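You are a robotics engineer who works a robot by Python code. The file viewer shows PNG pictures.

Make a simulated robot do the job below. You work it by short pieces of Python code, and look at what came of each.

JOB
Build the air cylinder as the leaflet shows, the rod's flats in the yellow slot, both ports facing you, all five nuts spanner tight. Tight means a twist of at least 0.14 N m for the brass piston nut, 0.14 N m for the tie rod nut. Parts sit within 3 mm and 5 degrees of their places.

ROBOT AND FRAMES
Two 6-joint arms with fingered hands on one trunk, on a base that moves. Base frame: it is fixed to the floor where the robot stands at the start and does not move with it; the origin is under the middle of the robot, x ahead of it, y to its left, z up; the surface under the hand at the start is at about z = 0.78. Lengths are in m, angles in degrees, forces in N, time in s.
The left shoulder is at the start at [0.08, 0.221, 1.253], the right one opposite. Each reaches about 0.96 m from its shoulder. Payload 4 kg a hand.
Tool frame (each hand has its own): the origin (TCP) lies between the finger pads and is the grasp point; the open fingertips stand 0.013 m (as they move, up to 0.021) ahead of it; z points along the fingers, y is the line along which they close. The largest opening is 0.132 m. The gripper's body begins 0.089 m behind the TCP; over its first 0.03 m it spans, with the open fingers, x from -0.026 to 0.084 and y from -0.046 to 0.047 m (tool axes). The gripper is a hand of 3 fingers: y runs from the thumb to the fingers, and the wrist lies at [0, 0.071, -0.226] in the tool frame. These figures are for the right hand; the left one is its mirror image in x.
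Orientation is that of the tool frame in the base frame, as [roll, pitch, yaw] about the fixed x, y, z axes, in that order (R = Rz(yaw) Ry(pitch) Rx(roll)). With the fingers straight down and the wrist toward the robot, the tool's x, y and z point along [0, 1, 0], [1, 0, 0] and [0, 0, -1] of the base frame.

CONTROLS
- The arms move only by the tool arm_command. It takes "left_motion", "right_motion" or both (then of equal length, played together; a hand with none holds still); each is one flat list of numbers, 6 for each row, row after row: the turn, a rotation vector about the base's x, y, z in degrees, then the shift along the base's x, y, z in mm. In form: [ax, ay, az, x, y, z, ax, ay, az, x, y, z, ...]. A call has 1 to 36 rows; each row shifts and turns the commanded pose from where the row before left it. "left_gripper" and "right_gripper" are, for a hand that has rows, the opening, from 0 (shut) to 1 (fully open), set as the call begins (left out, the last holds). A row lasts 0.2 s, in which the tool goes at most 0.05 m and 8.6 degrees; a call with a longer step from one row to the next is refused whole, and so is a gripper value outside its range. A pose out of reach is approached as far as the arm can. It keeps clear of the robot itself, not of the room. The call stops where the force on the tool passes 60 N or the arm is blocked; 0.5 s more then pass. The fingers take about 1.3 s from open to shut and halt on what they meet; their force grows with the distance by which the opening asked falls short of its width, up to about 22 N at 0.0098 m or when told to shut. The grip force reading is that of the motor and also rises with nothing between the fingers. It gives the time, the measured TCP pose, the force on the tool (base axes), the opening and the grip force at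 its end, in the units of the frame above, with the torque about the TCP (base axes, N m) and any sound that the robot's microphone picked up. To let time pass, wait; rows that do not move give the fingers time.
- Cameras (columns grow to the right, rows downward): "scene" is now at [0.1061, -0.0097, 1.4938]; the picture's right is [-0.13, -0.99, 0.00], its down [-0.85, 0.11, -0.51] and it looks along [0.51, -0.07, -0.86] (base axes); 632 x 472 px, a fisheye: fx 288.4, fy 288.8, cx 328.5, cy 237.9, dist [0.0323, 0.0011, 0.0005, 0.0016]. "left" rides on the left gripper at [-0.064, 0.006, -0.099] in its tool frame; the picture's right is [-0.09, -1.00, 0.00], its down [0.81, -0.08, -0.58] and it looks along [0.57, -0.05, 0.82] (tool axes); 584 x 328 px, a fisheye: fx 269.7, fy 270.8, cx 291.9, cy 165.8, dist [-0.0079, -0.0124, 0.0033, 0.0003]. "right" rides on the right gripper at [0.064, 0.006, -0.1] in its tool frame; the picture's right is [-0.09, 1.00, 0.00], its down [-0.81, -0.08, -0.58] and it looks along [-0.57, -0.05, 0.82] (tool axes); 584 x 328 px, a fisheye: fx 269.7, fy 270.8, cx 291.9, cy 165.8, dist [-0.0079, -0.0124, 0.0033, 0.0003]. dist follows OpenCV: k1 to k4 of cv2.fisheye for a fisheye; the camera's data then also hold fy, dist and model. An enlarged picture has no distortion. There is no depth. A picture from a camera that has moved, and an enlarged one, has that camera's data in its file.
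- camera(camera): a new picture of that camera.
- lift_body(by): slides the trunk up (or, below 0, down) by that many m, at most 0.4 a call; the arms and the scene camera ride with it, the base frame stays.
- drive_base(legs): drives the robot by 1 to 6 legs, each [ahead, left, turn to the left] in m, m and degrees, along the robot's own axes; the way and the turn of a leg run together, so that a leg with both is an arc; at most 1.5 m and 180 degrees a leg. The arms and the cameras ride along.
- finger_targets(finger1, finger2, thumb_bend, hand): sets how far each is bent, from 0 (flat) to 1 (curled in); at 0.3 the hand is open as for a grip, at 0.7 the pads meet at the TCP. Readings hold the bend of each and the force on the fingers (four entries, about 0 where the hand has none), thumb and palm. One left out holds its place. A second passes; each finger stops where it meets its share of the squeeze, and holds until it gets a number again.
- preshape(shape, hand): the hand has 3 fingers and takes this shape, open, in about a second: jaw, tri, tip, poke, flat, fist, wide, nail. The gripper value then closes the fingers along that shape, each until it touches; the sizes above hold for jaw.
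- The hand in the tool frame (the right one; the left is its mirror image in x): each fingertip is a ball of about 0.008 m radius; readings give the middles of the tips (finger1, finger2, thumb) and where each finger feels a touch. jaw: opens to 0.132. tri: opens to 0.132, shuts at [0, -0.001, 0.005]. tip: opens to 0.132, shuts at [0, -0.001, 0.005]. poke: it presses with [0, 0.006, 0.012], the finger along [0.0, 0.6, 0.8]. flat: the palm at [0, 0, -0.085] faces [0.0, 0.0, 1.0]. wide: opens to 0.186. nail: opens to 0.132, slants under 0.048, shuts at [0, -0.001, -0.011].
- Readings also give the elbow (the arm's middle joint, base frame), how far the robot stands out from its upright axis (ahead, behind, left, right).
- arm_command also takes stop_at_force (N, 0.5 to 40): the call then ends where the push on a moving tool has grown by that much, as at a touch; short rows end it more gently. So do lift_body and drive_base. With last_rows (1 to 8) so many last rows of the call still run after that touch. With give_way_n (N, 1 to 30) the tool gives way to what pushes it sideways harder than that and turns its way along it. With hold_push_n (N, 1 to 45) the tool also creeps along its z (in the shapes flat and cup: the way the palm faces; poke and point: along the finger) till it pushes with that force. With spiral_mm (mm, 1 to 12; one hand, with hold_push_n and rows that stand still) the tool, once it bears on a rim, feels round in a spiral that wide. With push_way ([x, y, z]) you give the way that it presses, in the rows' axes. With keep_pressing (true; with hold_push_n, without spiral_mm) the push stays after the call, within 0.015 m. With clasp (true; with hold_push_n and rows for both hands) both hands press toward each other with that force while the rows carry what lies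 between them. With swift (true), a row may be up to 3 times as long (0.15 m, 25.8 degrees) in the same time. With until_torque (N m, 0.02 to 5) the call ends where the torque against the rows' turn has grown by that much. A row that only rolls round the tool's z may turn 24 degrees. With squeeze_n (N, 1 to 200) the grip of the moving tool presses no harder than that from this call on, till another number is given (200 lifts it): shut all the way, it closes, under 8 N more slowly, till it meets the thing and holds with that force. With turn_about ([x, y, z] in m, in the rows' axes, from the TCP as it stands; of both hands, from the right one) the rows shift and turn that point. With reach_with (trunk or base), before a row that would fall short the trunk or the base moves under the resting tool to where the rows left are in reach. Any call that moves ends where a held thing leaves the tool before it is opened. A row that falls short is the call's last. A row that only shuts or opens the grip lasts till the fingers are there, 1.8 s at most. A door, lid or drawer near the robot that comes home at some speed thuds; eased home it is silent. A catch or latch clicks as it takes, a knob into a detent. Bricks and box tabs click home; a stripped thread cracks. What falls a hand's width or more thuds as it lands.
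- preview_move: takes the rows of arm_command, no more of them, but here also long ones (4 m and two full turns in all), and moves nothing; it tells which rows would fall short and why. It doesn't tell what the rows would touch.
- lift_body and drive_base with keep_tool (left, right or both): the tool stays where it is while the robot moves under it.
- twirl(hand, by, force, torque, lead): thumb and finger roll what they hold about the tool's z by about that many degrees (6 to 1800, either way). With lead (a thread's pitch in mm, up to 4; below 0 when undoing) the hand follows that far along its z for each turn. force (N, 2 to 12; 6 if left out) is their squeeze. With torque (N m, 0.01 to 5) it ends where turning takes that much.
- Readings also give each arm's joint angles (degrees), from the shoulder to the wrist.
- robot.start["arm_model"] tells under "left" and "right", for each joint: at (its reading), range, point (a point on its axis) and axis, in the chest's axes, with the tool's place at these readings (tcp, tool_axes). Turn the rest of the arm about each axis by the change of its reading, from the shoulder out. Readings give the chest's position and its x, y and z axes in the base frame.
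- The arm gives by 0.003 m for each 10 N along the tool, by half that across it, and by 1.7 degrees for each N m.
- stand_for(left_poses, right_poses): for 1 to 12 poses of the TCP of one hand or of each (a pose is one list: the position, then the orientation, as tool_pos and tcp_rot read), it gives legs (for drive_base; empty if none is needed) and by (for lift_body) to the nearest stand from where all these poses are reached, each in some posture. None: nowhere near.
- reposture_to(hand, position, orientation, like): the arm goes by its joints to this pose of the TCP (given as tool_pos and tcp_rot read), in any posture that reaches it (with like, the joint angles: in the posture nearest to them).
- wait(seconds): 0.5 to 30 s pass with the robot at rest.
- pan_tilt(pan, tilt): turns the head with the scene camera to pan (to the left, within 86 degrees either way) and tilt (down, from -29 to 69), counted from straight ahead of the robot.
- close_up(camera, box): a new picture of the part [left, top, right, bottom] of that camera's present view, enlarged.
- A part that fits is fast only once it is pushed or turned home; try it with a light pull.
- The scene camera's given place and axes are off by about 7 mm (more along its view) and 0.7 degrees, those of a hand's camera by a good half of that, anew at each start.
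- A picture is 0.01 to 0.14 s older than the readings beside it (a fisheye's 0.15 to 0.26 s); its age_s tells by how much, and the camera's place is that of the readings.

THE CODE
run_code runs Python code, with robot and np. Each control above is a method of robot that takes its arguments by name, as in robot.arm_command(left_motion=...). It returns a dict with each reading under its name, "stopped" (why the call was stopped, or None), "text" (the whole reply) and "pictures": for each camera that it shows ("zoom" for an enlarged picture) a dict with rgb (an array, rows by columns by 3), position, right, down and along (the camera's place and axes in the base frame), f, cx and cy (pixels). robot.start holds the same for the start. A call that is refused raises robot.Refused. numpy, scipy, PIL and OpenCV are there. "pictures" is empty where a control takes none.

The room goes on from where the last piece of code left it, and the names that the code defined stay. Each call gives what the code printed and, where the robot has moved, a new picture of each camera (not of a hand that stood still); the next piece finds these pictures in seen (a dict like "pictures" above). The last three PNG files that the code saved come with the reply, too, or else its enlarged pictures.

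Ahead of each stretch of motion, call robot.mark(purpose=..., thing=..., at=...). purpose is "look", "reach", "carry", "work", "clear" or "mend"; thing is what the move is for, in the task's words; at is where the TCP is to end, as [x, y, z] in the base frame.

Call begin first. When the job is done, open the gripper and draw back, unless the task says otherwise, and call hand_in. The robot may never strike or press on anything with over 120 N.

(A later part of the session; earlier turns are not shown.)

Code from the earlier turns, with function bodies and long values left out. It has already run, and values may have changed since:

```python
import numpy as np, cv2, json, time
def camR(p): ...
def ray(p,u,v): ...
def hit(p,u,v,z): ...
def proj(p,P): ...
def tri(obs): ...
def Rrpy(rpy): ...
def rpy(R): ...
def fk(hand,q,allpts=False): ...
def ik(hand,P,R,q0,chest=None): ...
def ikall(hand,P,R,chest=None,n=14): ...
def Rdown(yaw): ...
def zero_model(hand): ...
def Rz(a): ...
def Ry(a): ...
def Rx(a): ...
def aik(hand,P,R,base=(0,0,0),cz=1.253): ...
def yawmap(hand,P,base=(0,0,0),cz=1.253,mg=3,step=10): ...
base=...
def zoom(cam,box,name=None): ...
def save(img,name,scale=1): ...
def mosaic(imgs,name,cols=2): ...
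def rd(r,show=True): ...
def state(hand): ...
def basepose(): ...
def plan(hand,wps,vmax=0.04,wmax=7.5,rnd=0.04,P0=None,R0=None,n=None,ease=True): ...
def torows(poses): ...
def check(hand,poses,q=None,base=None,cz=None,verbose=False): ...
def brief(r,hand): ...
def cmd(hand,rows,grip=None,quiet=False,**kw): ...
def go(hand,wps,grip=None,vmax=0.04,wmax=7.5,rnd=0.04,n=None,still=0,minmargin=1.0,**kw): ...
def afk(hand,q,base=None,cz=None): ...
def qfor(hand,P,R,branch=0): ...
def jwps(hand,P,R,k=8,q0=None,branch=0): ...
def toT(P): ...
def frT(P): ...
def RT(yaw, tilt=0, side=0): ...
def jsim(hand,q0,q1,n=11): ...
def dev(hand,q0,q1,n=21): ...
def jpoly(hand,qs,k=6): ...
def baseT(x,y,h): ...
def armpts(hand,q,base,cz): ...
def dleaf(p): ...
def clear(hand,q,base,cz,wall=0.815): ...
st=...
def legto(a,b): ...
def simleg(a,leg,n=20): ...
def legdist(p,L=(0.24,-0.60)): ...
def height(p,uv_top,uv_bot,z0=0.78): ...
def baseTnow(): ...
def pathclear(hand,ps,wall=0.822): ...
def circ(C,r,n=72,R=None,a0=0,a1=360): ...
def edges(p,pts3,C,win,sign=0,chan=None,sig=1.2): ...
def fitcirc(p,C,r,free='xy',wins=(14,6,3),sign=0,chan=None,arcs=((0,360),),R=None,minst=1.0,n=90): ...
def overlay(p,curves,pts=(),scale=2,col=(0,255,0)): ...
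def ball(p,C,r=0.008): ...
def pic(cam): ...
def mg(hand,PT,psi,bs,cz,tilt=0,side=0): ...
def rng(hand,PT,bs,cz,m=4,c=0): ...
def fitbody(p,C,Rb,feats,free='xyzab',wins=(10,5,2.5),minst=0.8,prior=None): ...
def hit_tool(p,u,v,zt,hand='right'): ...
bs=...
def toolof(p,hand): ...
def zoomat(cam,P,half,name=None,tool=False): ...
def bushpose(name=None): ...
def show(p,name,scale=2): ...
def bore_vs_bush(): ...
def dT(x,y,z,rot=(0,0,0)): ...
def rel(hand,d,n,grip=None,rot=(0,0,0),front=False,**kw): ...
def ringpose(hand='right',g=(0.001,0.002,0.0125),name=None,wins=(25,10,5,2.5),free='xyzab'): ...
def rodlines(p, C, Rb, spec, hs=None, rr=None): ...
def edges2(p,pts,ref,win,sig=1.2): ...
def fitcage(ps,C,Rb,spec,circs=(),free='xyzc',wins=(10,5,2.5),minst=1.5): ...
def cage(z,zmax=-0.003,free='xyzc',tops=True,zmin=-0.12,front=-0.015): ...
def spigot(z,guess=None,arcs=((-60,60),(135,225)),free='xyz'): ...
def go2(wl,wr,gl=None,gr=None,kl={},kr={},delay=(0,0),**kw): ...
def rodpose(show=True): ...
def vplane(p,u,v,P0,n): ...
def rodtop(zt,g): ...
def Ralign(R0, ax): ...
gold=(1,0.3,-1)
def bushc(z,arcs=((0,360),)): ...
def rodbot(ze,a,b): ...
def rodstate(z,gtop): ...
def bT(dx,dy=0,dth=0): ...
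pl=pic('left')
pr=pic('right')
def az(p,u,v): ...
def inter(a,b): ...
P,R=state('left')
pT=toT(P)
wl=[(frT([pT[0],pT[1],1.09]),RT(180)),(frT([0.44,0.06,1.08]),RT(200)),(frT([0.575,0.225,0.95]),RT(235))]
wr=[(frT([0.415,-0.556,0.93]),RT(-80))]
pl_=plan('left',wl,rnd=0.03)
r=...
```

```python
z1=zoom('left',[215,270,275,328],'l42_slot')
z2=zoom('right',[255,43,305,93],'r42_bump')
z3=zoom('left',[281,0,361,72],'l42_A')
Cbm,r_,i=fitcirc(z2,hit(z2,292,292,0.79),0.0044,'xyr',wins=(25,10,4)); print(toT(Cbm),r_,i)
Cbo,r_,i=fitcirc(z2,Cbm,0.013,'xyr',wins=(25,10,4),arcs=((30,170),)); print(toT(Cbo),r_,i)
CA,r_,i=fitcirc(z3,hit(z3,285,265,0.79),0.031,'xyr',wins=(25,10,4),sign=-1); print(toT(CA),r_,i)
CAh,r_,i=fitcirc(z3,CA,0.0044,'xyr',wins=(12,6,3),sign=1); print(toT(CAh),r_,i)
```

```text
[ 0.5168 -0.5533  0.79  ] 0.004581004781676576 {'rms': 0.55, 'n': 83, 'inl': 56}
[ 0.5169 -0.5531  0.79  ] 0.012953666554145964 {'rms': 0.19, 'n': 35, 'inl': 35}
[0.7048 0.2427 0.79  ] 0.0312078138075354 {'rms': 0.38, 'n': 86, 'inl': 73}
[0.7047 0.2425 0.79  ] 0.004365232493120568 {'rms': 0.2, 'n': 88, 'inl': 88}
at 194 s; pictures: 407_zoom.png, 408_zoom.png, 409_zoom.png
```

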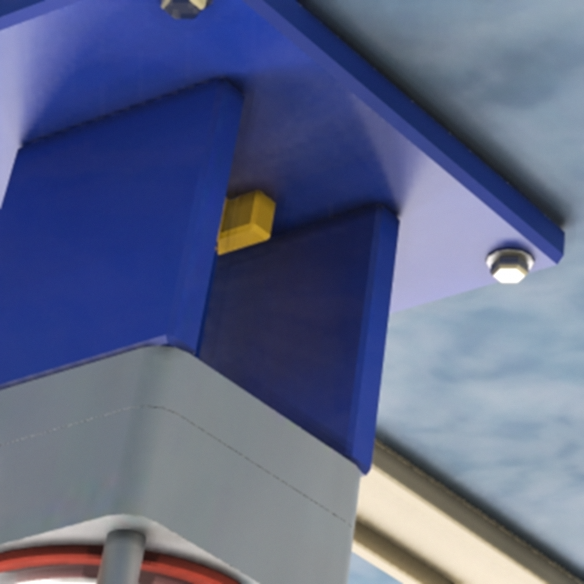

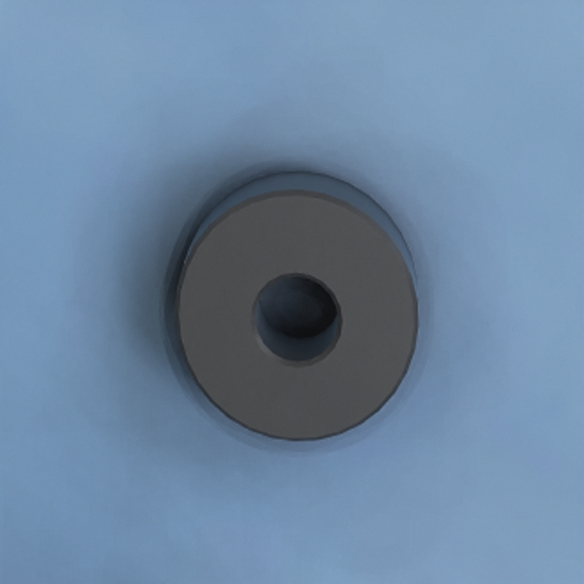

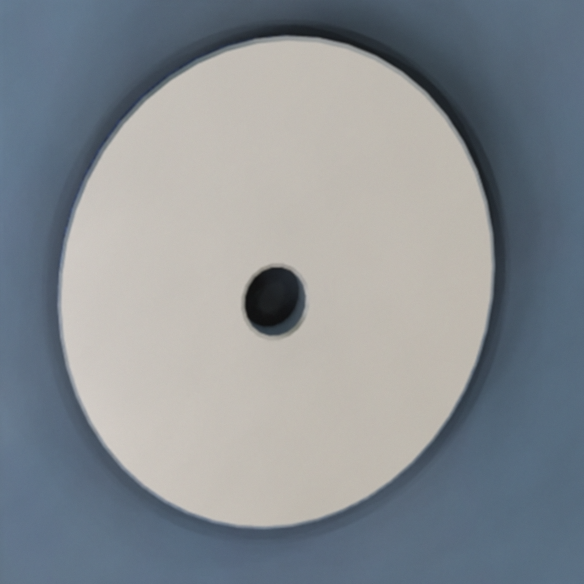

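```python
def target(z,hand,C,R,off=(0,0,0)):
    # TCP reading to aim for, so that point C (camera frame of picture z) comes to tool offset off
    Pt,_=toolof(z,hand); return state(hand)[0]+(np.array(C)-R@np.array(off,float)-Pt)
R=RT(-80); T=target(z2,'right',Cbo,R,(0,0.002,0)); print(toT(T)); T[2]=0.7975
robot.mark(purpose='reach',thing='black bumper',at=[float(x) for x in T])
r=go('right',[(T+[0,0,0.04],R),(T,R)],vmax=0.03,rnd=0.02)
z=zoomat('right',[0,0,0.012],70,'r43',tool=True)
C,r_,i=fitcirc(z,frT([0.5169,-0.5532,0.79]),0.0045,'xy',wins=(30,12,4)); P,Rt=z['tool']; print(Rt.T@(C-P),i)
```

```text
[ 0.5198 -0.5553  0.7901]
t 196.2 stopped: None | right pos [0.4433, -0.6188, 0.7976] rot [179.9, 0.0, -87.5] F [-0.8, 0.6, 0.2] M [0.05, 0.0, 0.0] open 0.0408 grip 0.1 ff [0.0, 0.1, 0.0, 0.0, 0.0, 0.0] q [42.4, 6.9, 0.0, 67.0, 39.3, -53.6, 109.5]
   > right joints allow a turn about the tool's z of: [40.0, -310.0]
   > stops so far: 1
[0.0012 0.0017 0.007 ] {'rms': 0.91, 'n': 89, 'inl': 45}
at 196 s; pictures: scene, right, 412_zoom.png
```

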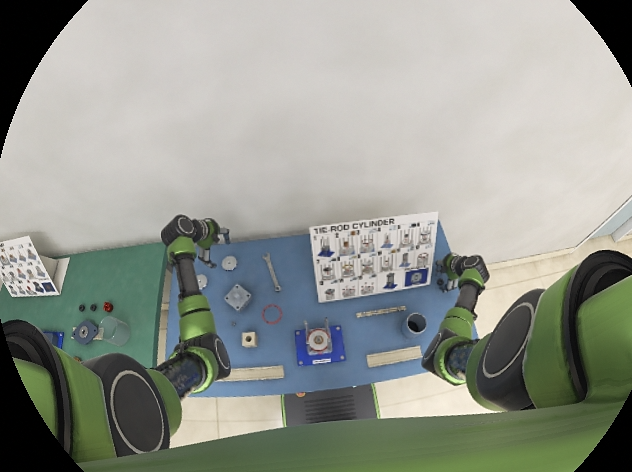

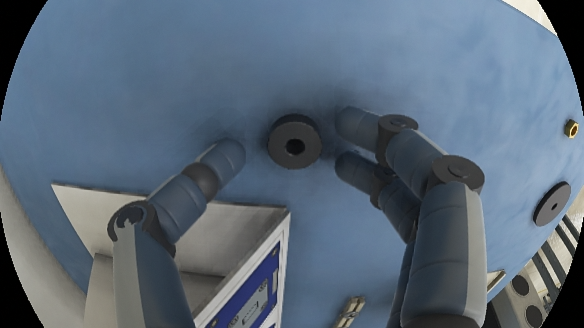

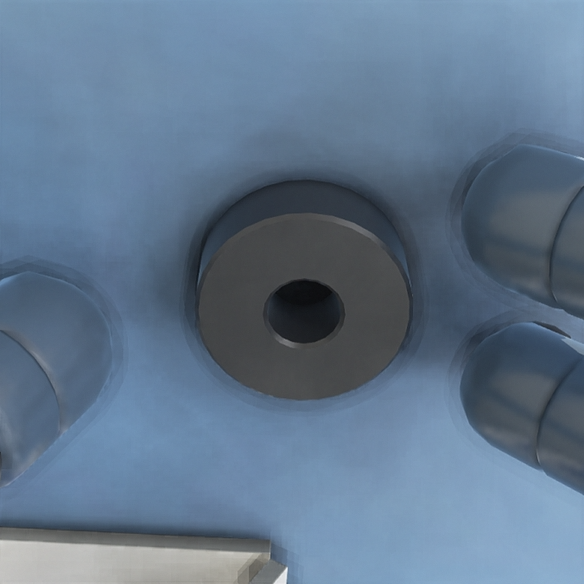

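```python
r=cmd('right',dT(0,0,-2)+[0.0]*6*2,hold_push_n=4)
r=cmd('right',[0.0]*6*3,grip=0,squeeze_n=10,hold_push_n=4)
robot.mark(purpose='carry',thing='black bumper onto the rod stud',at=[float(x) for x in frT([0.354,-0.0725,0.915])])
r=cmd('right',dT(0,0,2)+dT(0,0,3)+dT(0,0,5)+dT(0,0,10))
z=zoomat('right',[0,0,0.012],45,'r44',tool=True)
```

```text
t 197.0 stopped: None | right pos [0.4428, -0.6161, 0.795] rot [179.9, -0.1, -87.5] F [-0.2, 0.1, 5.0] M [0.05, 0.12, -0.01] open 0.0407 grip 0.1 ff [0.1, 4.5, 0.0, 0.0, 0.7, 0.1] q [42.3, 7.2, 0.0, 66.0, 39.5, -53.1, 109.1]
   > left_mean force: [-0.01, 0.02, 0.2]
   > right_mean force: [-0.28, 0.58, 3.29]
   > right_touch: [-, [-0.0122, 0.0284, 0.0137], [-0.0013, -0.0319, 0.0153]]
   > right joints allow a turn about the tool's z of: [40.0, -120.0]
   > stops so far: 1
t 198.3 stopped: None | right pos [0.4435, -0.6175, 0.7944] rot [-179.9, -0.2, -87.5] F [-1.2, 0.5, 5.1] M [0.03, 0.0, 0.02] open 0.0184 grip 6.0 ff [0.8, 3.2, 0.0, 0.1, 4.0, 0.0] q [42.3, 7.1, 0.0, 66.2, 39.8, -53.0, 108.9]
   > left_mean force: [-0.31, -0.06, 0.07]
   > right_mean force: [0.3, 0.14, 3.99]
   > right_touch: [[0.0068, 0.0123, 0.0044], [-0.0107, 0.015, 0.0128], [-0.0006, -0.0157, 0.0098]]
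   > right joints allow a turn about the tool's z of: [40.0, -120.0]
   > stops so far: 1
t 199.6 stopped: None | right pos [0.4416, -0.6173, 0.8113] rot [-180.0, -0.1, -87.5] F [-0.2, -0.1, -0.6] M [0.01, 0.05, 0.0] open 0.0185 grip 9.9 ff [4.2, 4.9, 0.0, 0.1, 9.0, 0.0] q [42.4, 5.7, 0.0, 71.2, 38.0, -56.0, 111.8]
   > right_touch: [[0.0086, 0.0134, 0.0054], [-0.008, 0.0122, 0.0042], [-0.0003, -0.01, 0.0043]]
   > right joints allow a turn about the tool's z of: [40.0, -310.0]
   > stops so far: 1
at 200 s; pictures: scene, right, 418_zoom.png
```

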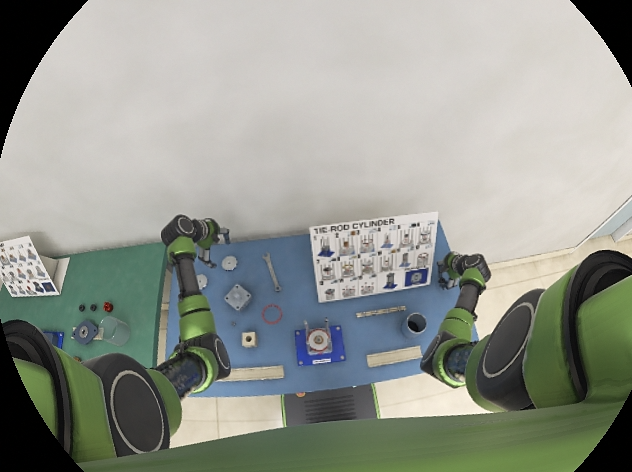

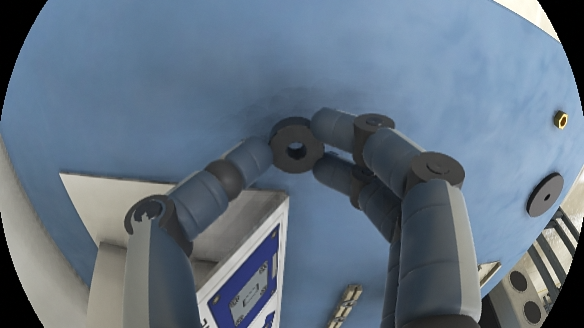

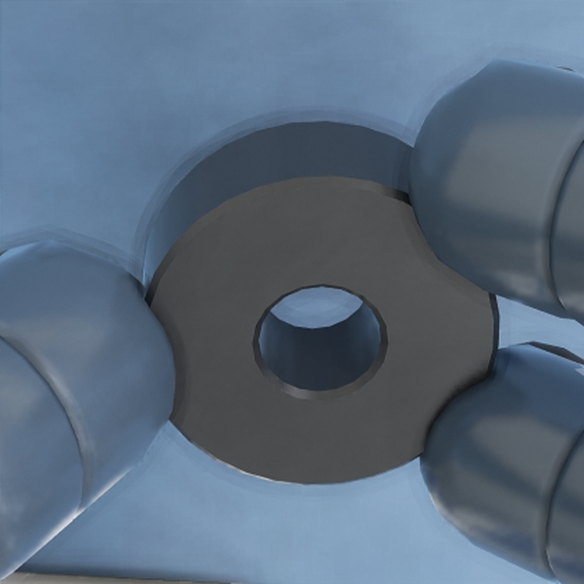

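```python
def bumppose(z,g=(0.0,0.0025,0.004)):
    P,R=z['tool']
    feats=[dict(z=0,r=0.0047,sign=1),dict(z=0.0005,r=0.013,arcs=((140,215),)),dict(z=0.0095,r=0.013,arcs=((-60,25),),sign=1)]
    C,Rb,i,cv=fitbody(z,P+R@np.array(g),R,feats,free='xy',wins=(20,10))
    C,Rb,i,cv=fitbody(z,C,R,feats,free='xyzab',wins=(8,4,2.5))
    print('in tool',R.T@(C-P),'axis',R.T@Rb[:,2],i); return C,Rb,cv
C,Rb,cv=bumppose(z); save(overlay(z,cv),'a.png')
FX=np.array([0.354,-0.0735,0])
wps=[(frT([0.49,-0.55,0.90]),RT(-75)),(frT([0.40,-0.30,1.06]),RT(-35)),(frT([0.354,-0.0735,1.075]),RT(0)),(frT([0.354,-0.0735,1.05]),RT(0))]
pl_=plan('right',wps,rnd=0.04); print(check('right',pl_)); print([np.round(toT(p),3).tolist() for p,_ in pl_])
```

```text
in tool [0.0006 0.0021 0.0044] axis [-0.0275 -0.0365  0.999 ] {'med': 0.42, 'n': 82, 'inl': 64}
(np.float64(5.7), np.float64(9.5), array([-37., -16.,   0., 133.,  31., -90., 135.]))
[[0.518, -0.554, 0.811], [0.513, -0.553, 0.829], [0.501, -0.552, 0.865], [0.489, -0.54, 0.899], [0.477, -0.514, 0.923], [0.466, -0.484, 0.943], [0.455, -0.453, 0.962], [0.444, -0.422, 0.982], [0.433, -0.392, 1.001], [0.422, -0.361, 1.021], [0.411, -0.331, 1.04], [0.401, -0.298, 1.055], [0.392, -0.262, 1.063], [0.385, -0.225, 1.065], [0.377, -0.188, 1.067], [0.37, -0.151, 1.07], [0.362, -0.114, 1.072], [0.355, -0.077, 1.067], [0.354, -0.074, 1.05]]
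at 200 s; pictures: a.png
```

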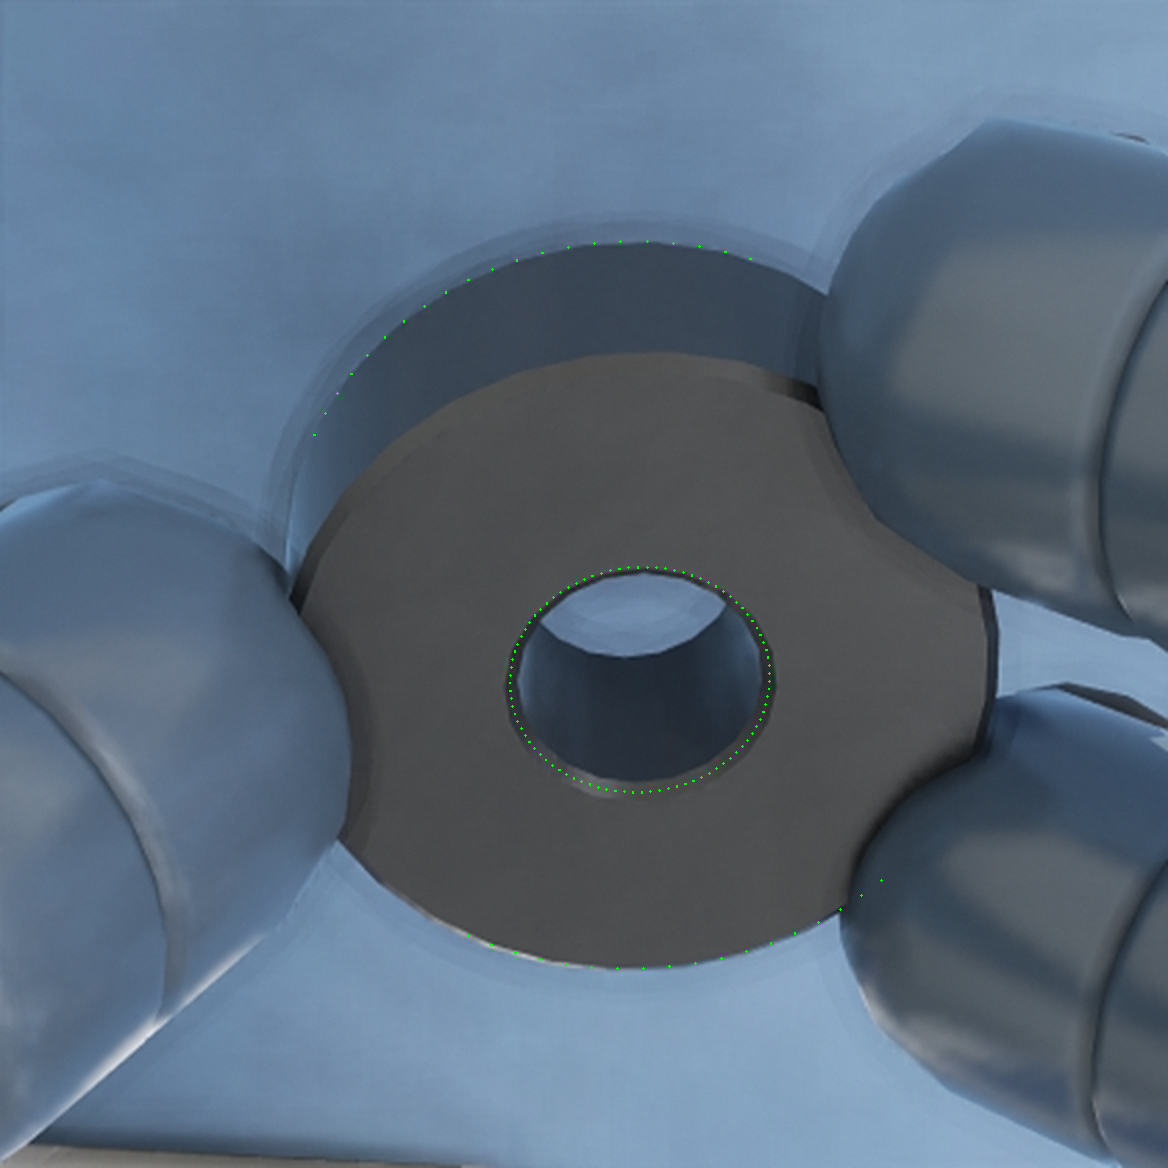

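```python
wps[-1]=(frT([0.354,-0.0725,1.015]),RT(0))
r=go('right',wps,rnd=0.03)
z=zoomat('right',[0,0,0.04],60,'r45',tool=True)
C,Rb,cv=bumppose(z)
zs=zoomat('right',frT([0.354,-0.0735,0.92]),45,'r46')
```

```text
t 204.4 stopped: None | right pos [0.3407, -0.1167, 1.0168] rot [-179.9, 0.0, -7.6] F [0.4, 0.1, -0.2] M [-0.01, 0.02, 0.0] open 0.019 grip 9.6 ff [4.4, 4.5, 0.1, 0.1, 8.3, 0.0] q [-37.2, -17.8, 0.0, 129.1, 30.9, -85.0, 132.0]
   > right_touch: [[0.0083, 0.0124, 0.0046], [-0.0084, 0.0117, 0.0049], [-0.0008, -0.0106, 0.0042]]
   > right joints allow a turn about the tool's z of: [30.0, -40.0]
   > stops so far: 1
in tool [0.002  0.0017 0.0021] axis [-0.0523 -0.0251  0.9983] {'med': 0.26, 'n': 113, 'inl': 103}
at 204 s; pictures: scene, right, 422_zoom.png, 423_zoom.png
```

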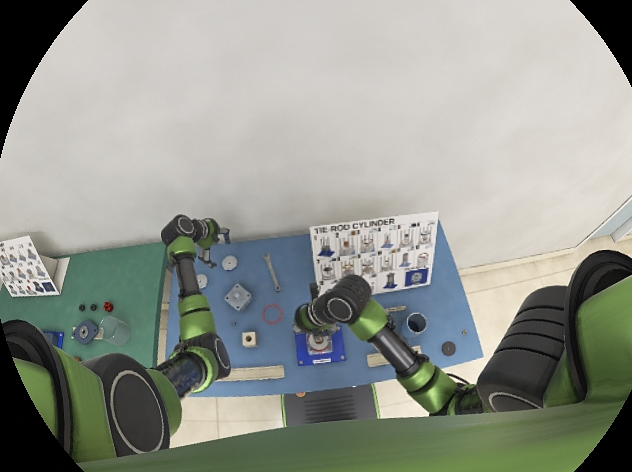

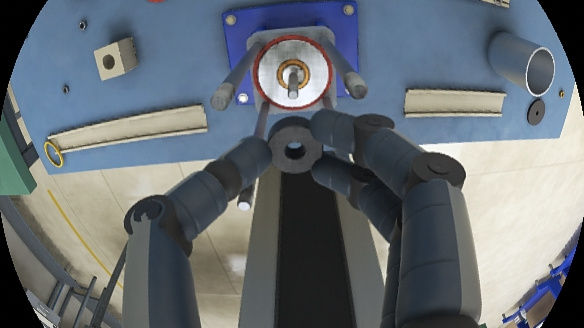

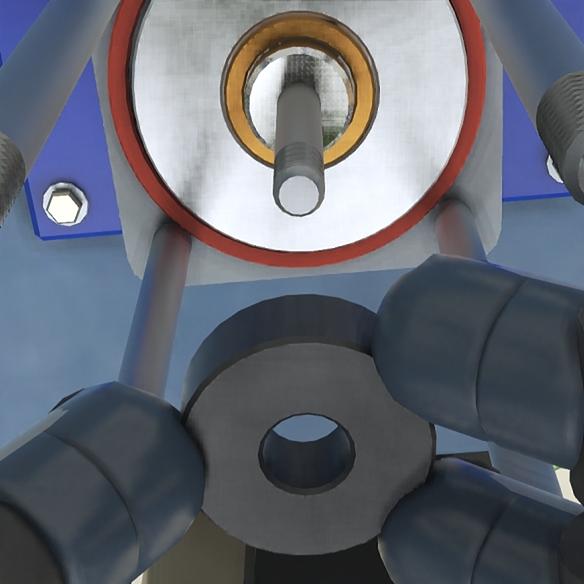

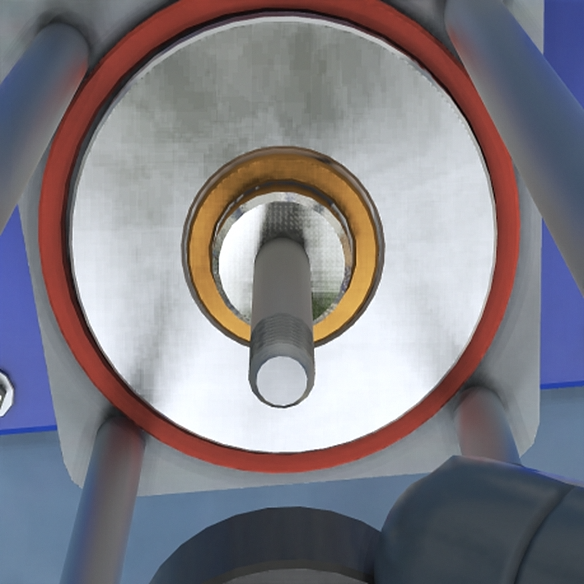

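```python
Cs,cvs=spigot(zs,arcs=((-60,60),(70,110),(150,210),(250,290)))
for h in (0.051,0.053,0.055):
    Ct,rt,i=fitcirc(zs,hit(zs,282,381,Cs[2]+h),0.0031,'xyr',wins=(6,3)); print(h,toT(Ct),rt,i)
P,R=z['tool']; print('tool',toT(P), toT(state('right')[0]))
Cc,Rc,cvc=cage(zoomat('right',[0,0,0.03],110,'r47'),zmax=-0.003)
for zt in (0.002,0.003,0.004,0.005):
    Ch,rh,i=fitcirc(z,hit_tool(z,307,454,zt),0.0047,'xyr',sign=1,wins=(6,3),R=R); print(zt,R.T@(Ch-P),toT(Ch),rh,i)
```

```text
spigot [ 0.353  -0.0725  0.8891] {'med': 0.48, 'n': 113, 'inl': 85}
0.051 [ 0.3523 -0.0722  0.9401] 0.0031541141157756187 {'rms': 0.62, 'n': 86, 'inl': 58}
0.053 [ 0.353  -0.0722  0.9421] 0.003118722307670804 {'rms': 0.57, 'n': 85, 'inl': 58}
0.055 [ 0.3537 -0.0723  0.9441] 0.00308390576765288 {'rms': 0.6, 'n': 87, 'inl': 59}
tool [ 0.3524 -0.0715  1.0186] [ 0.353  -0.0712  1.0168]
cage [ 0.3529 -0.0724  1.0188] {'med': 0.35, 'n': 143, 'inl': 119, 'rr': 0.004}
0.002 [0.002  0.0016 0.002 ] [ 0.3544 -0.0731  1.0166] 0.0047902521341050336 {'rms': 0.24, 'n': 90, 'inl': 90}
0.003 [0.0014 0.0016 0.003 ] [ 0.3538 -0.0731  1.0156] 0.004837690367514843 {'rms': 0.25, 'n': 90, 'inl': 90}
0.004 [0.0008 0.0016 0.004 ] [ 0.3532 -0.073   1.0146] 0.004883761866207101 {'rms': 0.24, 'n': 90, 'inl': 89}
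0.005 [0.0002 0.0015 0.005 ] [ 0.3525 -0.073   1.0136] 0.0049312178686144095 {'rms': 0.24, 'n': 90, 'inl': 89}
at 204 s; pictures: 425_zoom.png
```

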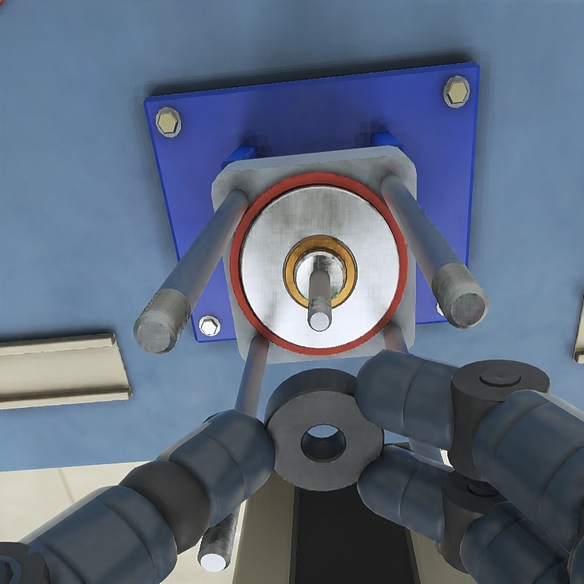

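```python
r=rel('right',frT([0.0002,0.0005,-0.058]),4,front=True)
def studoff(z,hand,Chole):
    Cs,cvs=spigot(z,arcs=((-65,55),),free='xy',guess=frT([0.353,-0.0725,toT(z['tool'][0])[2]-state(hand)[0][2]+0.8873]))
    d=toT(Cs-Chole)*1000; print('offset mm',d.round(2)); return d,cvs
z=zoomat('right',[0,0,0.035],62,'r48',tool=True); P,R=z['tool']
Ch,rh,i=fitcirc(z,P+R@np.array([0.0008,0.0016,0.004]),0.0049,'xy',sign=1,wins=(12,6,3),R=R); print(R.T@(Ch-P),i)
d,cvs=studoff(z,'right',Ch+R@np.array([-0.0004,-0.0003,0.0095]))
save(overlay(z,cvs+[circ(Ch,rh,R=R)]),'a.png')
```

```text
t 205.7 stopped: None | right pos [0.3426, -0.1175, 0.9572] rot [-179.9, 0.0, -7.6] F [-0.5, 1.2, -0.6] M [0.0, 0.01, -0.01] open 0.019 grip 10.2 ff [4.4, 4.5, 0.1, 0.1, 8.3, 0.1] q [-37.3, -19.4, 0.0, 120.3, 31.8, -76.2, 126.7]
   > right_touch: [[0.0078, 0.0126, 0.0047], [-0.0085, 0.0121, 0.0049], [0.0004, -0.011, 0.0041]]
   > right joints allow a turn about the tool's z of: [30.0, -60.0]
   > stops so far: 1
[0.0009 0.0015 0.004 ] {'rms': 0.24, 'n': 90, 'inl': 86}
spigot [ 0.3539 -0.0714  0.8884] {'med': 0.43, 'n': 45, 'inl': 32}
offset mm [  0.86   0.2  -56.4 ]
at 206 s; pictures: scene, right, a.png
```

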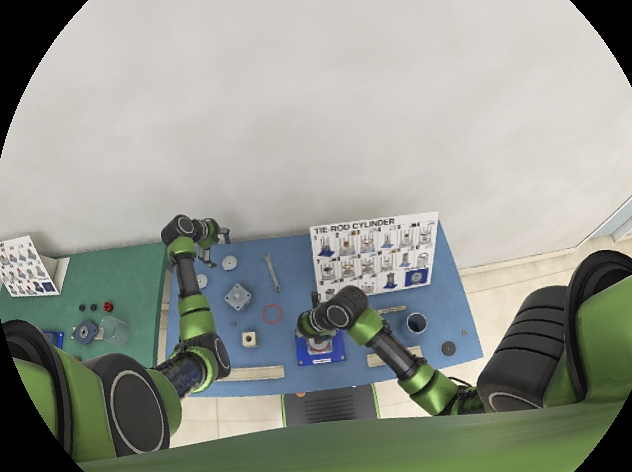

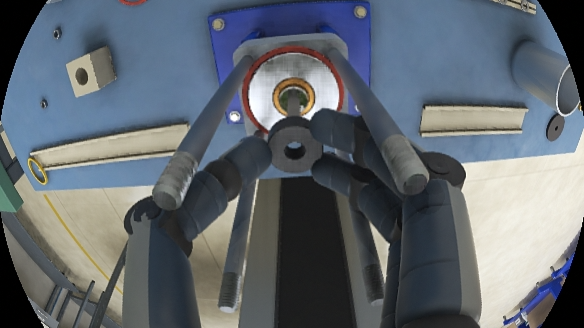

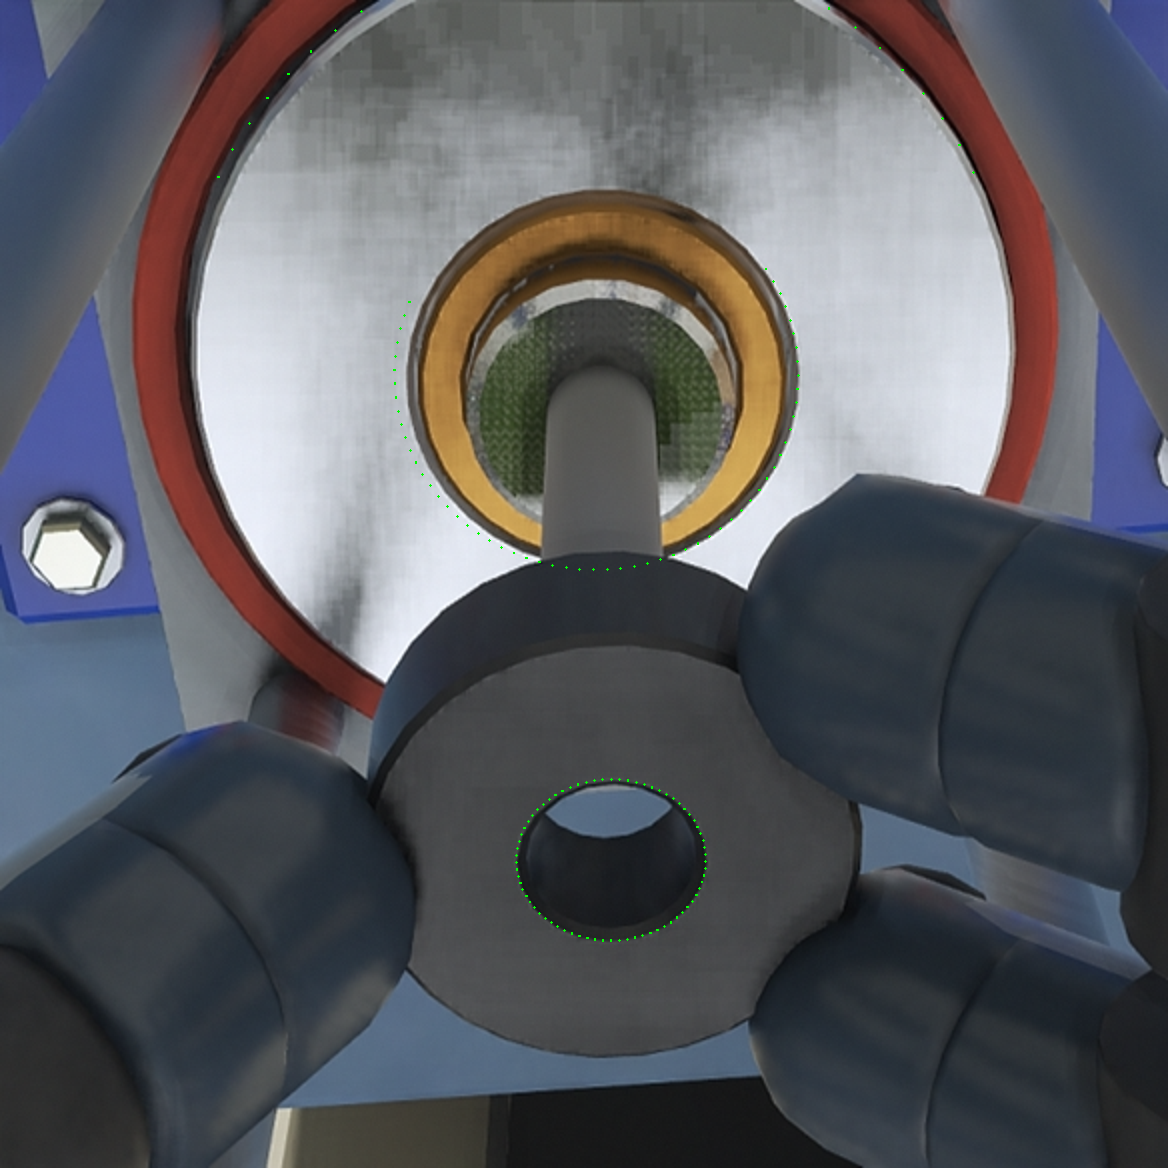

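```python
Cb_,rb,i=fitcirc(z,frT([0.3535,-0.072,0.8884]),0.0136,'xyr',sign=-1,chan=gold,wins=(10,5,3),arcs=((-150,150),)); print(toT(Cb_),rb,i)
d=toT(Cb_-(Ch+R@np.array([-0.0004,-0.0003,0.0095])))*1000; print(d)
dx,dy=np.clip(d[:2],-1,1)
rows=dT(dx,dy,-1.5)+dT(0,0,-2)*4+dT(0,0,-5)*7
r=cmd('right',rows,stop_at_force=4)
```

```text
[ 0.3533 -0.0717  0.8884] 0.013369747919696116 {'rms': 0.04, 'n': 69, 'inl': 68}
[  0.263   -0.1359 -56.4234]
t 208.6 stopped: None | right pos [0.3419, -0.1176, 0.9154] rot [-179.9, 0.0, -7.6] F [-1.1, 0.2, -1.3] M [-0.02, 0.02, 0.01] open 0.0197 grip 10.3 ff [4.3, 5.6, 0.0, 0.0, 9.1, 0.1] q [-37.1, -19.5, 0.0, 113.1, 33.1, -70.0, 122.4]
   > right_touch: [[0.008, 0.0123, 0.004], [-0.0084, 0.0123, 0.0037], [-0.0003, -0.0118, 0.0044]]
   > right joints allow a turn about the tool's z of: [30.0, -70.0]
   > stops so far: 1
at 209 s; pictures: scene, right
```

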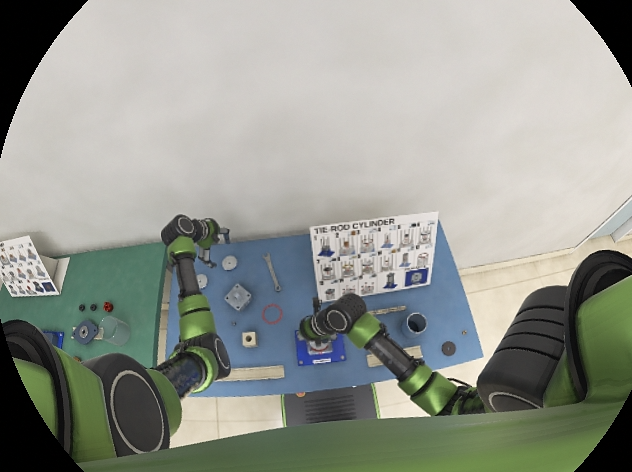

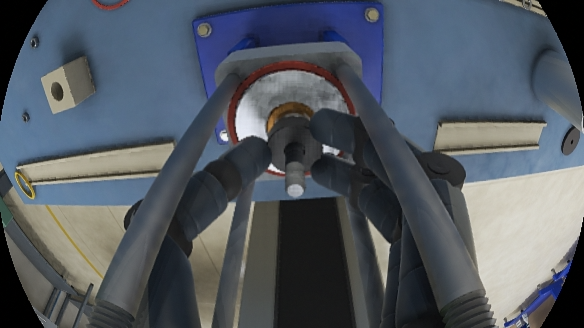

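```python
r=cmd('right',dT(0,0,-4)*2,stop_at_force=4)
robot.mark(purpose='clear',thing='black bumper',at=[float(x) for x in frT([0.354,-0.072,1.07])])
r=cmd('right',[0.0]*6*2,grip=0.27,squeeze_n=200)
z=zoomat('right',[0,0,0.0],70,'r49',tool=True)
RA=RT(235); TA=target(z3,'left',CAh,RA,(0,0.001,0)); TA[2]=0.7975; print(toT(TA))
pT=toT(state('right')[0])
wr=[(frT([pT[0],pT[1],1.09]),RT(0)),(frT([0.33,-0.25,1.07]),RT(-25)),(frT([0.268,-0.51,0.93]),RT(-70))]
wl=[(TA+[0,0,0.04],RA),(TA,RA)]
print(check('right',plan('right',wr,rnd=0.03)),check('left',plan('left',wl)))
```

```text
t 209.6 stopped: None | right pos [0.342, -0.1189, 0.9073] rot [-179.9, 0.0, -7.6] F [0.0, -0.7, 0.0] M [-0.03, -0.03, 0.0] open 0.0197 grip 10.4 ff [4.3, 5.6, 0.1, 0.0, 9.2, 0.1] q [-37.1, -19.4, 0.0, 111.8, 33.3, -68.9, 121.6]
   > right_touch: [[0.0087, 0.0125, 0.0038], [-0.0081, 0.0117, 0.0036], [0.0003, -0.0111, 0.0039]]
   > right joints allow a turn about the tool's z of: [30.0, -70.0]
   > stops so far: 1
t 211.0 stopped: None | right pos [0.3419, -0.1188, 0.9072] rot [-179.9, 0.0, -7.6] F [0.2, -0.5, -1.0] M [0.06, 0.04, -0.02] open 0.0364 grip 0.1 ff [0.0, 0.0, 0.0, 0.1, 0.0, 0.1] q [-37.1, -19.4, 0.0, 111.7, 33.3, -68.9, 121.6]
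   > left_mean force: [-0.2, 0.03, 0.07]
   > right_mean force: [-0.17, 0.07, -0.16]
   > right joints allow a turn about the tool's z of: [30.0, -70.0]
   > stops so far: 1
[0.7066 0.2446 0.7975]
(np.float64(-0.7), np.float64(12.9), array([ 78., -21.,   0., 117.,  40., -99.,  88.])) (np.float64(14.4), np.float64(18.7), array([ 16.,  38.,   0.,  16.,  52., -39.,  92.]))
at 211 s; pictures: scene, right, 435_zoom.png
```

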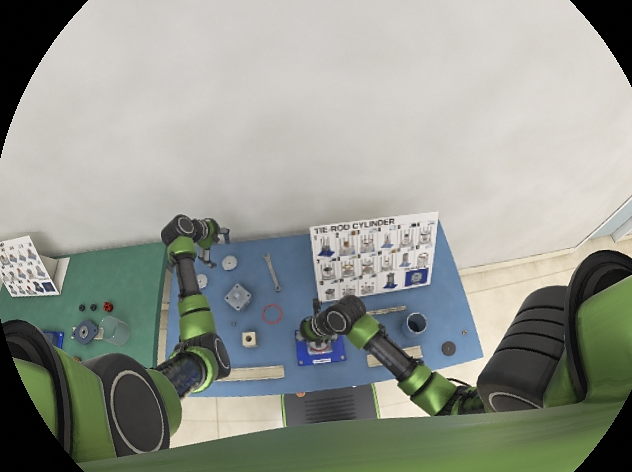

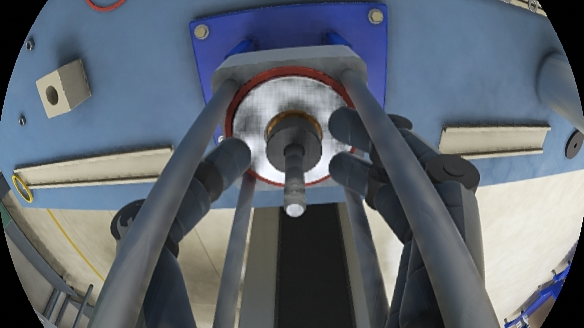

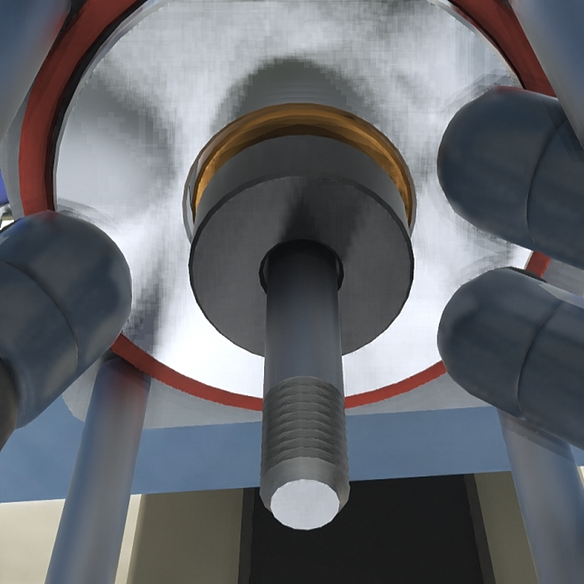

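```python
RA=RT(245); TA=target(z3,'left',CAh,RA,(0,0.001,0)); TA[2]=0.7975
wr=[(frT([pT[0],pT[1],1.08]),RT(0)),(frT([0.39,-0.25,1.06]),RT(-35)),(frT([0.33,-0.45,0.99]),RT(-62)),(frT([0.268,-0.514,0.90]),RT(-72))]
wl=[(TA+[0,0,0.04],RA),(TA,RA)]
pr_=plan('right',wr,rnd=0.03); print(check('right',pr_),check('left',plan('left',wl))); print([np.round(toT(p),3).tolist() for p,_ in pr_][3:9])
robot.mark(purpose='reach',thing='first piston half (left hand); right hand on to the magnet',at=[float(x) for x in TA])
r=go2(wl,wr,gr=0.49,kl=dict(vmax=0.02,rnd=0.02),kr=dict(rnd=0.03))
z=zoomat('left',[0,0,0.008],110,'l50',tool=True); P,R=z['tool']
C,r_,i=fitcirc(z,P+R@np.array([0,0.001,0.007]),0.0044,'xy',wins=(16,8,3),sign=1); print(R.T@(C-P),i)
zm=zoomat('right',frT([0.265,-0.516,0.785]),60,'r50',tool=True)
```

```text
(np.float64(5.2), np.float64(10.5), array([ 78., -21.,   0., 112.,  40., -94.,  86.])) (np.float64(25.8), np.float64(16.4), array([ 15.,  32.,   0.,  28.,  44., -36., 109.]))
[[0.354, -0.073, 1.003], [0.354, -0.073, 1.041], [0.357, -0.085, 1.075], [0.364, -0.122, 1.075], [0.371, -0.158, 1.07], [0.379, -0.194, 1.066]]
t 214.3 stopped: None | left pos [0.7315, 0.1506, 0.798] rot [-179.8, 0.1, -122.8] F [0.6, -0.4, -0.2] M [0.0, 0.02, 0.0] open 0.0768 grip 0.1 ff [0.1, 0.0, 0.0, 0.0, 0.1, 0.0] q [14.8, 30.7, 0.0, 31.2, 43.5, -37.3, 110.2]
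   > right hand out of reach, approached as far as the arm can: row 11 (row 11: the arm would meet the robot's body; short by 0.016 m and 2.0 degrees)
   > left joints allow a turn about the tool's z of: [10.0, -30.0]
   > right joints allow a turn about the tool's z of: [40.0, -30.0]
   > stops so far: 1
t 214.3 stopped: None | right pos [0.3405, -0.3347, 1.0459] rot [-179.9, -0.1, -47.8] F [-0.6, 0.5, 0.8] M [-0.01, 0.0, 0.01] open 0.0644 grip 0.0 ff [0.1, 0.0, 0.0, 0.0, 0.0, 0.0] q [13.9, -28.2, 0.0, 141.0, 35.2, -91.8, 124.3]
   > right hand out of reach, approached as far as the arm can: row 11 (row 11: the arm would meet the robot's body; short by 0.016 m and 2.0 degrees)
   > left joints allow a turn about the tool's z of: [10.0, -30.0]
   > right joints allow a turn about the tool's z of: [40.0, -30.0]
   > stops so far: 1
[0.0008 0.0002 0.007 ] {'rms': 0.45, 'n': 88, 'inl': 66}
Traceback (most recent call last):
  File "code133", line 9, in <module>
    zm=zoomat('right',frT([0.265,-0.516,0.785]),60,'r50',tool=True)
  File "code70", line 12, in zoomat
    if hu<1 or hv<1: raise RuntimeError('out of view %s %s'%(u,v))
                     ^^^^^^^^^^^^^^^^^^^^^^^^^^^^^^^^^^^^^^^^^^^^^
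RuntimeError: out of view 129.84564392791256 0.017657072818082042
at 214 s; pictures: scene, right, left, 439_zoom.png
```

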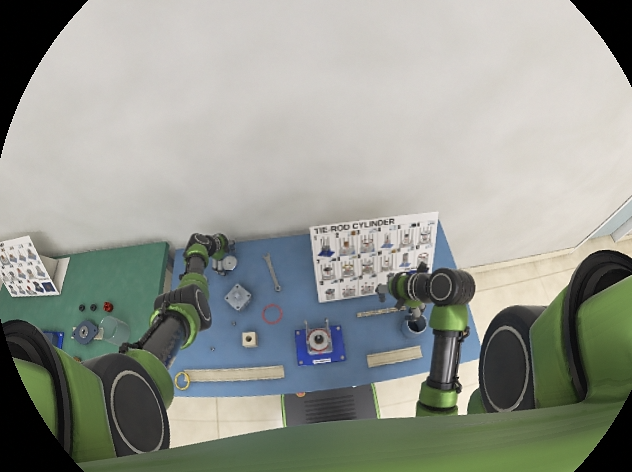

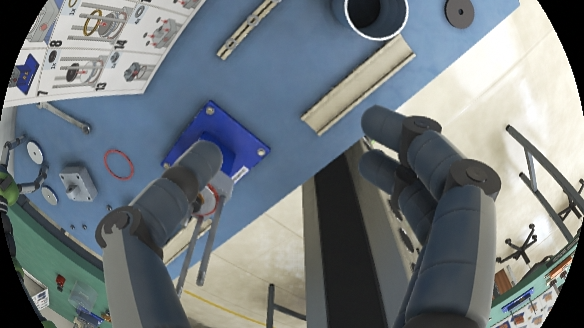

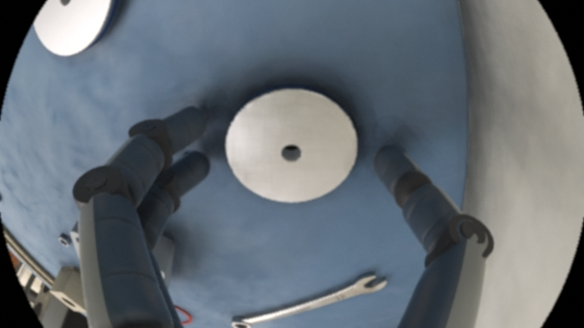

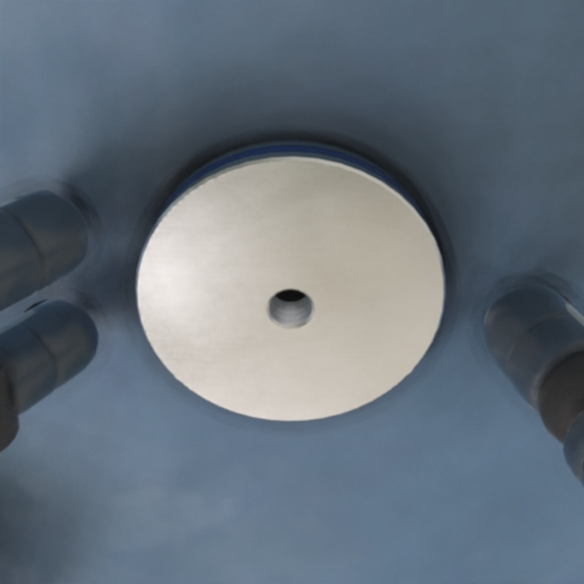

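```python
r=cmd('left',dT(0,0,-2)+[0.0]*6*2,hold_push_n=4)
r=cmd('left',[0.0]*6*3,grip=0,squeeze_n=12,hold_push_n=4)
robot.mark(purpose='carry',thing='first piston half onto the rod stud',at=[float(x) for x in frT([0.355,-0.0745,0.925])])
r=cmd('left',dT(0,0,2)+dT(0,0,3)+dT(0,0,5)+dT(0,0,10))
z=zoomat('left',[0,0,0.008],90,'l51',tool=True)
```

```text
t 215.6 stopped: None | left pos [0.7335, 0.1495, 0.7935] rot [-180.0, 0.0, -122.6] F [-1.2, -1.8, 5.2] M [0.13, 0.2, 0.07] open 0.0769 grip 0.1 ff [2.5, 2.2, 0.0, 0.0, 0.4, 0.0] q [14.6, 32.7, 0.0, 26.5, 45.4, -35.3, 107.7]
   > left_mean force: [-0.92, -0.52, 2.91]
   > left_touch: [[-0.0112, 0.0492, 0.0144], [0.0121, 0.0491, 0.0137], [0.0009, -0.0525, 0.0133]]
   > right_mean force: [0.0, 0.1, -0.23]
   > left joints allow a turn about the tool's z of: [10.0, -20.0]
   > stops so far: 1
t 217.4 stopped: None | left pos [0.7333, 0.1499, 0.7938] rot [179.9, 0.1, -122.9] F [-1.4, 0.5, 4.9] M [0.08, 0.21, 0.04] open 0.0556 grip 11.7 ff [8.0, 8.4, 0.1, 0.1, 10.7, 0.0] q [14.6, 32.8, 0.0, 26.5, 45.3, -35.3, 107.7]
   > left_mean force: [-0.58, 0.39, 3.95]
   > left_touch: [[-0.0105, 0.0344, 0.0084], [0.01, 0.0347, 0.0077], [-0.0005, -0.0273, 0.0039]]
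   > right_mean force: [0.15, -0.21, 0.06]
   > left joints allow a turn about the tool's z of: [10.0, -20.0]
   > stops so far: 1
t 218.7 stopped: None | left pos [0.7324, 0.1492, 0.8134] rot [179.9, 0.1, -122.9] F [0.5, -1.1, -1.6] M [-0.03, -0.01, -0.02] open 0.0549 grip 11.5 ff [6.0, 6.1, 0.1, 0.0, 12.0, 0.1] q [14.5, 27.5, 0.0, 39.6, 38.6, -41.2, 116.3]
   > left_touch: [[-0.0097, 0.0322, 0.0045], [0.0102, 0.0331, 0.005], [0.0003, -0.026, 0.0038]]
   > left joints allow a turn about the tool's z of: [20.0, -30.0]
   > stops so far: 1
at 219 s; pictures: scene, left, 446_zoom.png
```

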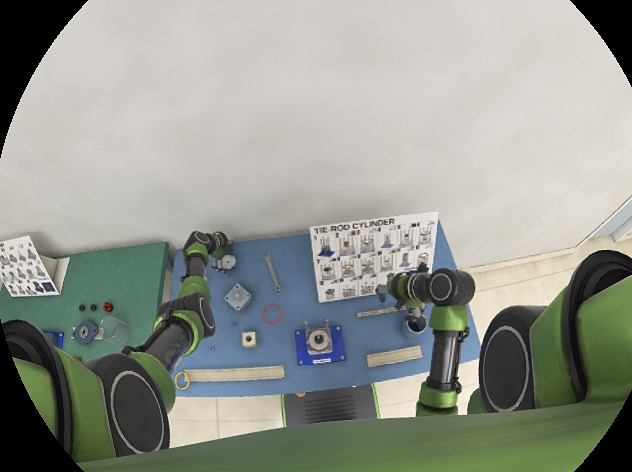

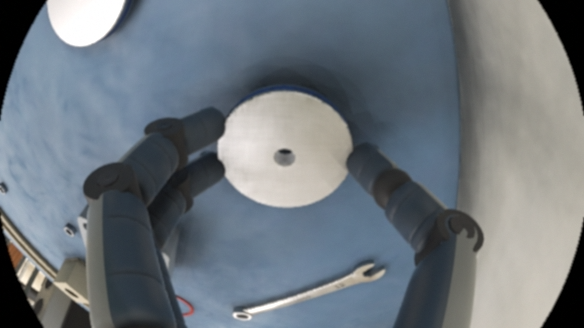

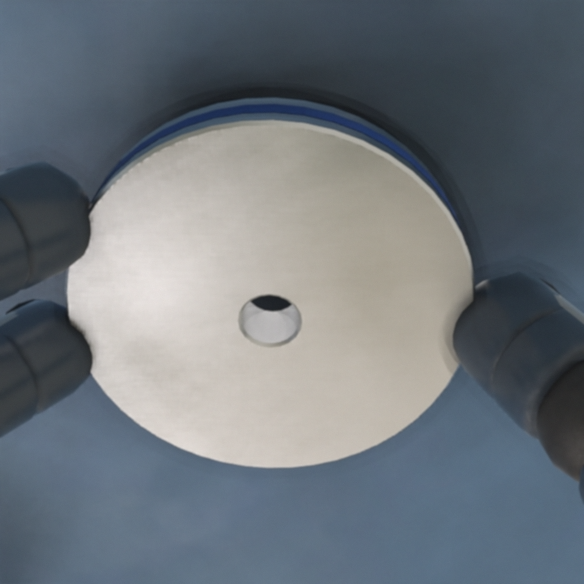

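```python
def discpose(z,hand,g,rtop=0.0309,rh=0.0045,sg=-1,free='xyzab',chan=None):
    P,R=z['tool']; s=0 if hand=='right' else 180
    A=lambda a,b:(a+s,b+s)
    near=A(-60,45) if hand=='right' else A(-45,60); far=A(130,240) if hand=='right' else A(120,230)
    feats=[dict(z=0,r=rtop,arcs=(near,far),sign=sg,chan=chan,n=140),dict(z=0,r=rh,sign=-sg,n=30,chan=chan)]
    C,Rb,i,cv=fitbody(z,P+R@np.array(g),R,feats,free='xy',wins=(20,10))
    C,Rb,i,cv=fitbody(z,C,R,feats,free=free,wins=(8,4,2.5))
    print('disc in tool',R.T@(C-P),'axis',R.T@Rb[:,2],i); return C,Rb,cv
C,Rb,cv=discpose(z,'left',(0,0.004,0.004)); save(overlay(z,cv),'a.png')
wl=[(frT([0.66,0.22,0.93]),RT(232)),(frT([0.46,0.04,1.06]),RT(195)),(frT([0.355,-0.078,1.075]),RT(180))]
wr=[(frT([0.40,-0.40,0.99]),RT(-55)),(frT([0.34,-0.50,0.94]),RT(-68)),(frT([0.268,-0.514,0.88]),RT(-72))]
pl_=plan('left',wl); pr_=plan('right',wr); print(check('left',pl_),check('right',pr_))
print(robot.preview_move(left_motion=torows(pl_))['text']); print(robot.preview_move(right_motion=torows(pr_)+dT(0,0,-85))['text'])
```

```text
disc in tool [0.0006 0.0033 0.0029] axis [-0.0016 -0.0155  0.9999] {'med': 0.2, 'n': 96, 'inl': 89}
(np.float64(11.0), np.float64(14.4), array([-37., -14.,   0., 136.,  31., -95., 137.])) (np.float64(6.6), np.float64(7.6), array([ 78., -20.,   0., 108.,  40., -92.,  84.]))
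every row is in reach
left fingertips at the last pose, as now bent (base frame): [[0.359, -0.088, 1.069], [0.335, -0.084, 1.069], [0.338, -0.157, 1.07]]
right hand would fall short: row 1, 2, 3, 4, 5, 6, 7, 8, 9, 10, 11 (row 1: the arm would meet the robot's body; short by 0.018 m and 2.0 degrees; another posture of the arm reaches the last pose; with reach_with the robot looks for a place from which the rows are in reach)
right fingertips at the last pose, as now bent (base frame): [[0.161, -0.564, 0.79], [0.157, -0.54, 0.79], [0.238, -0.537, 0.791]]
at 219 s; pictures: scene, a.png
```

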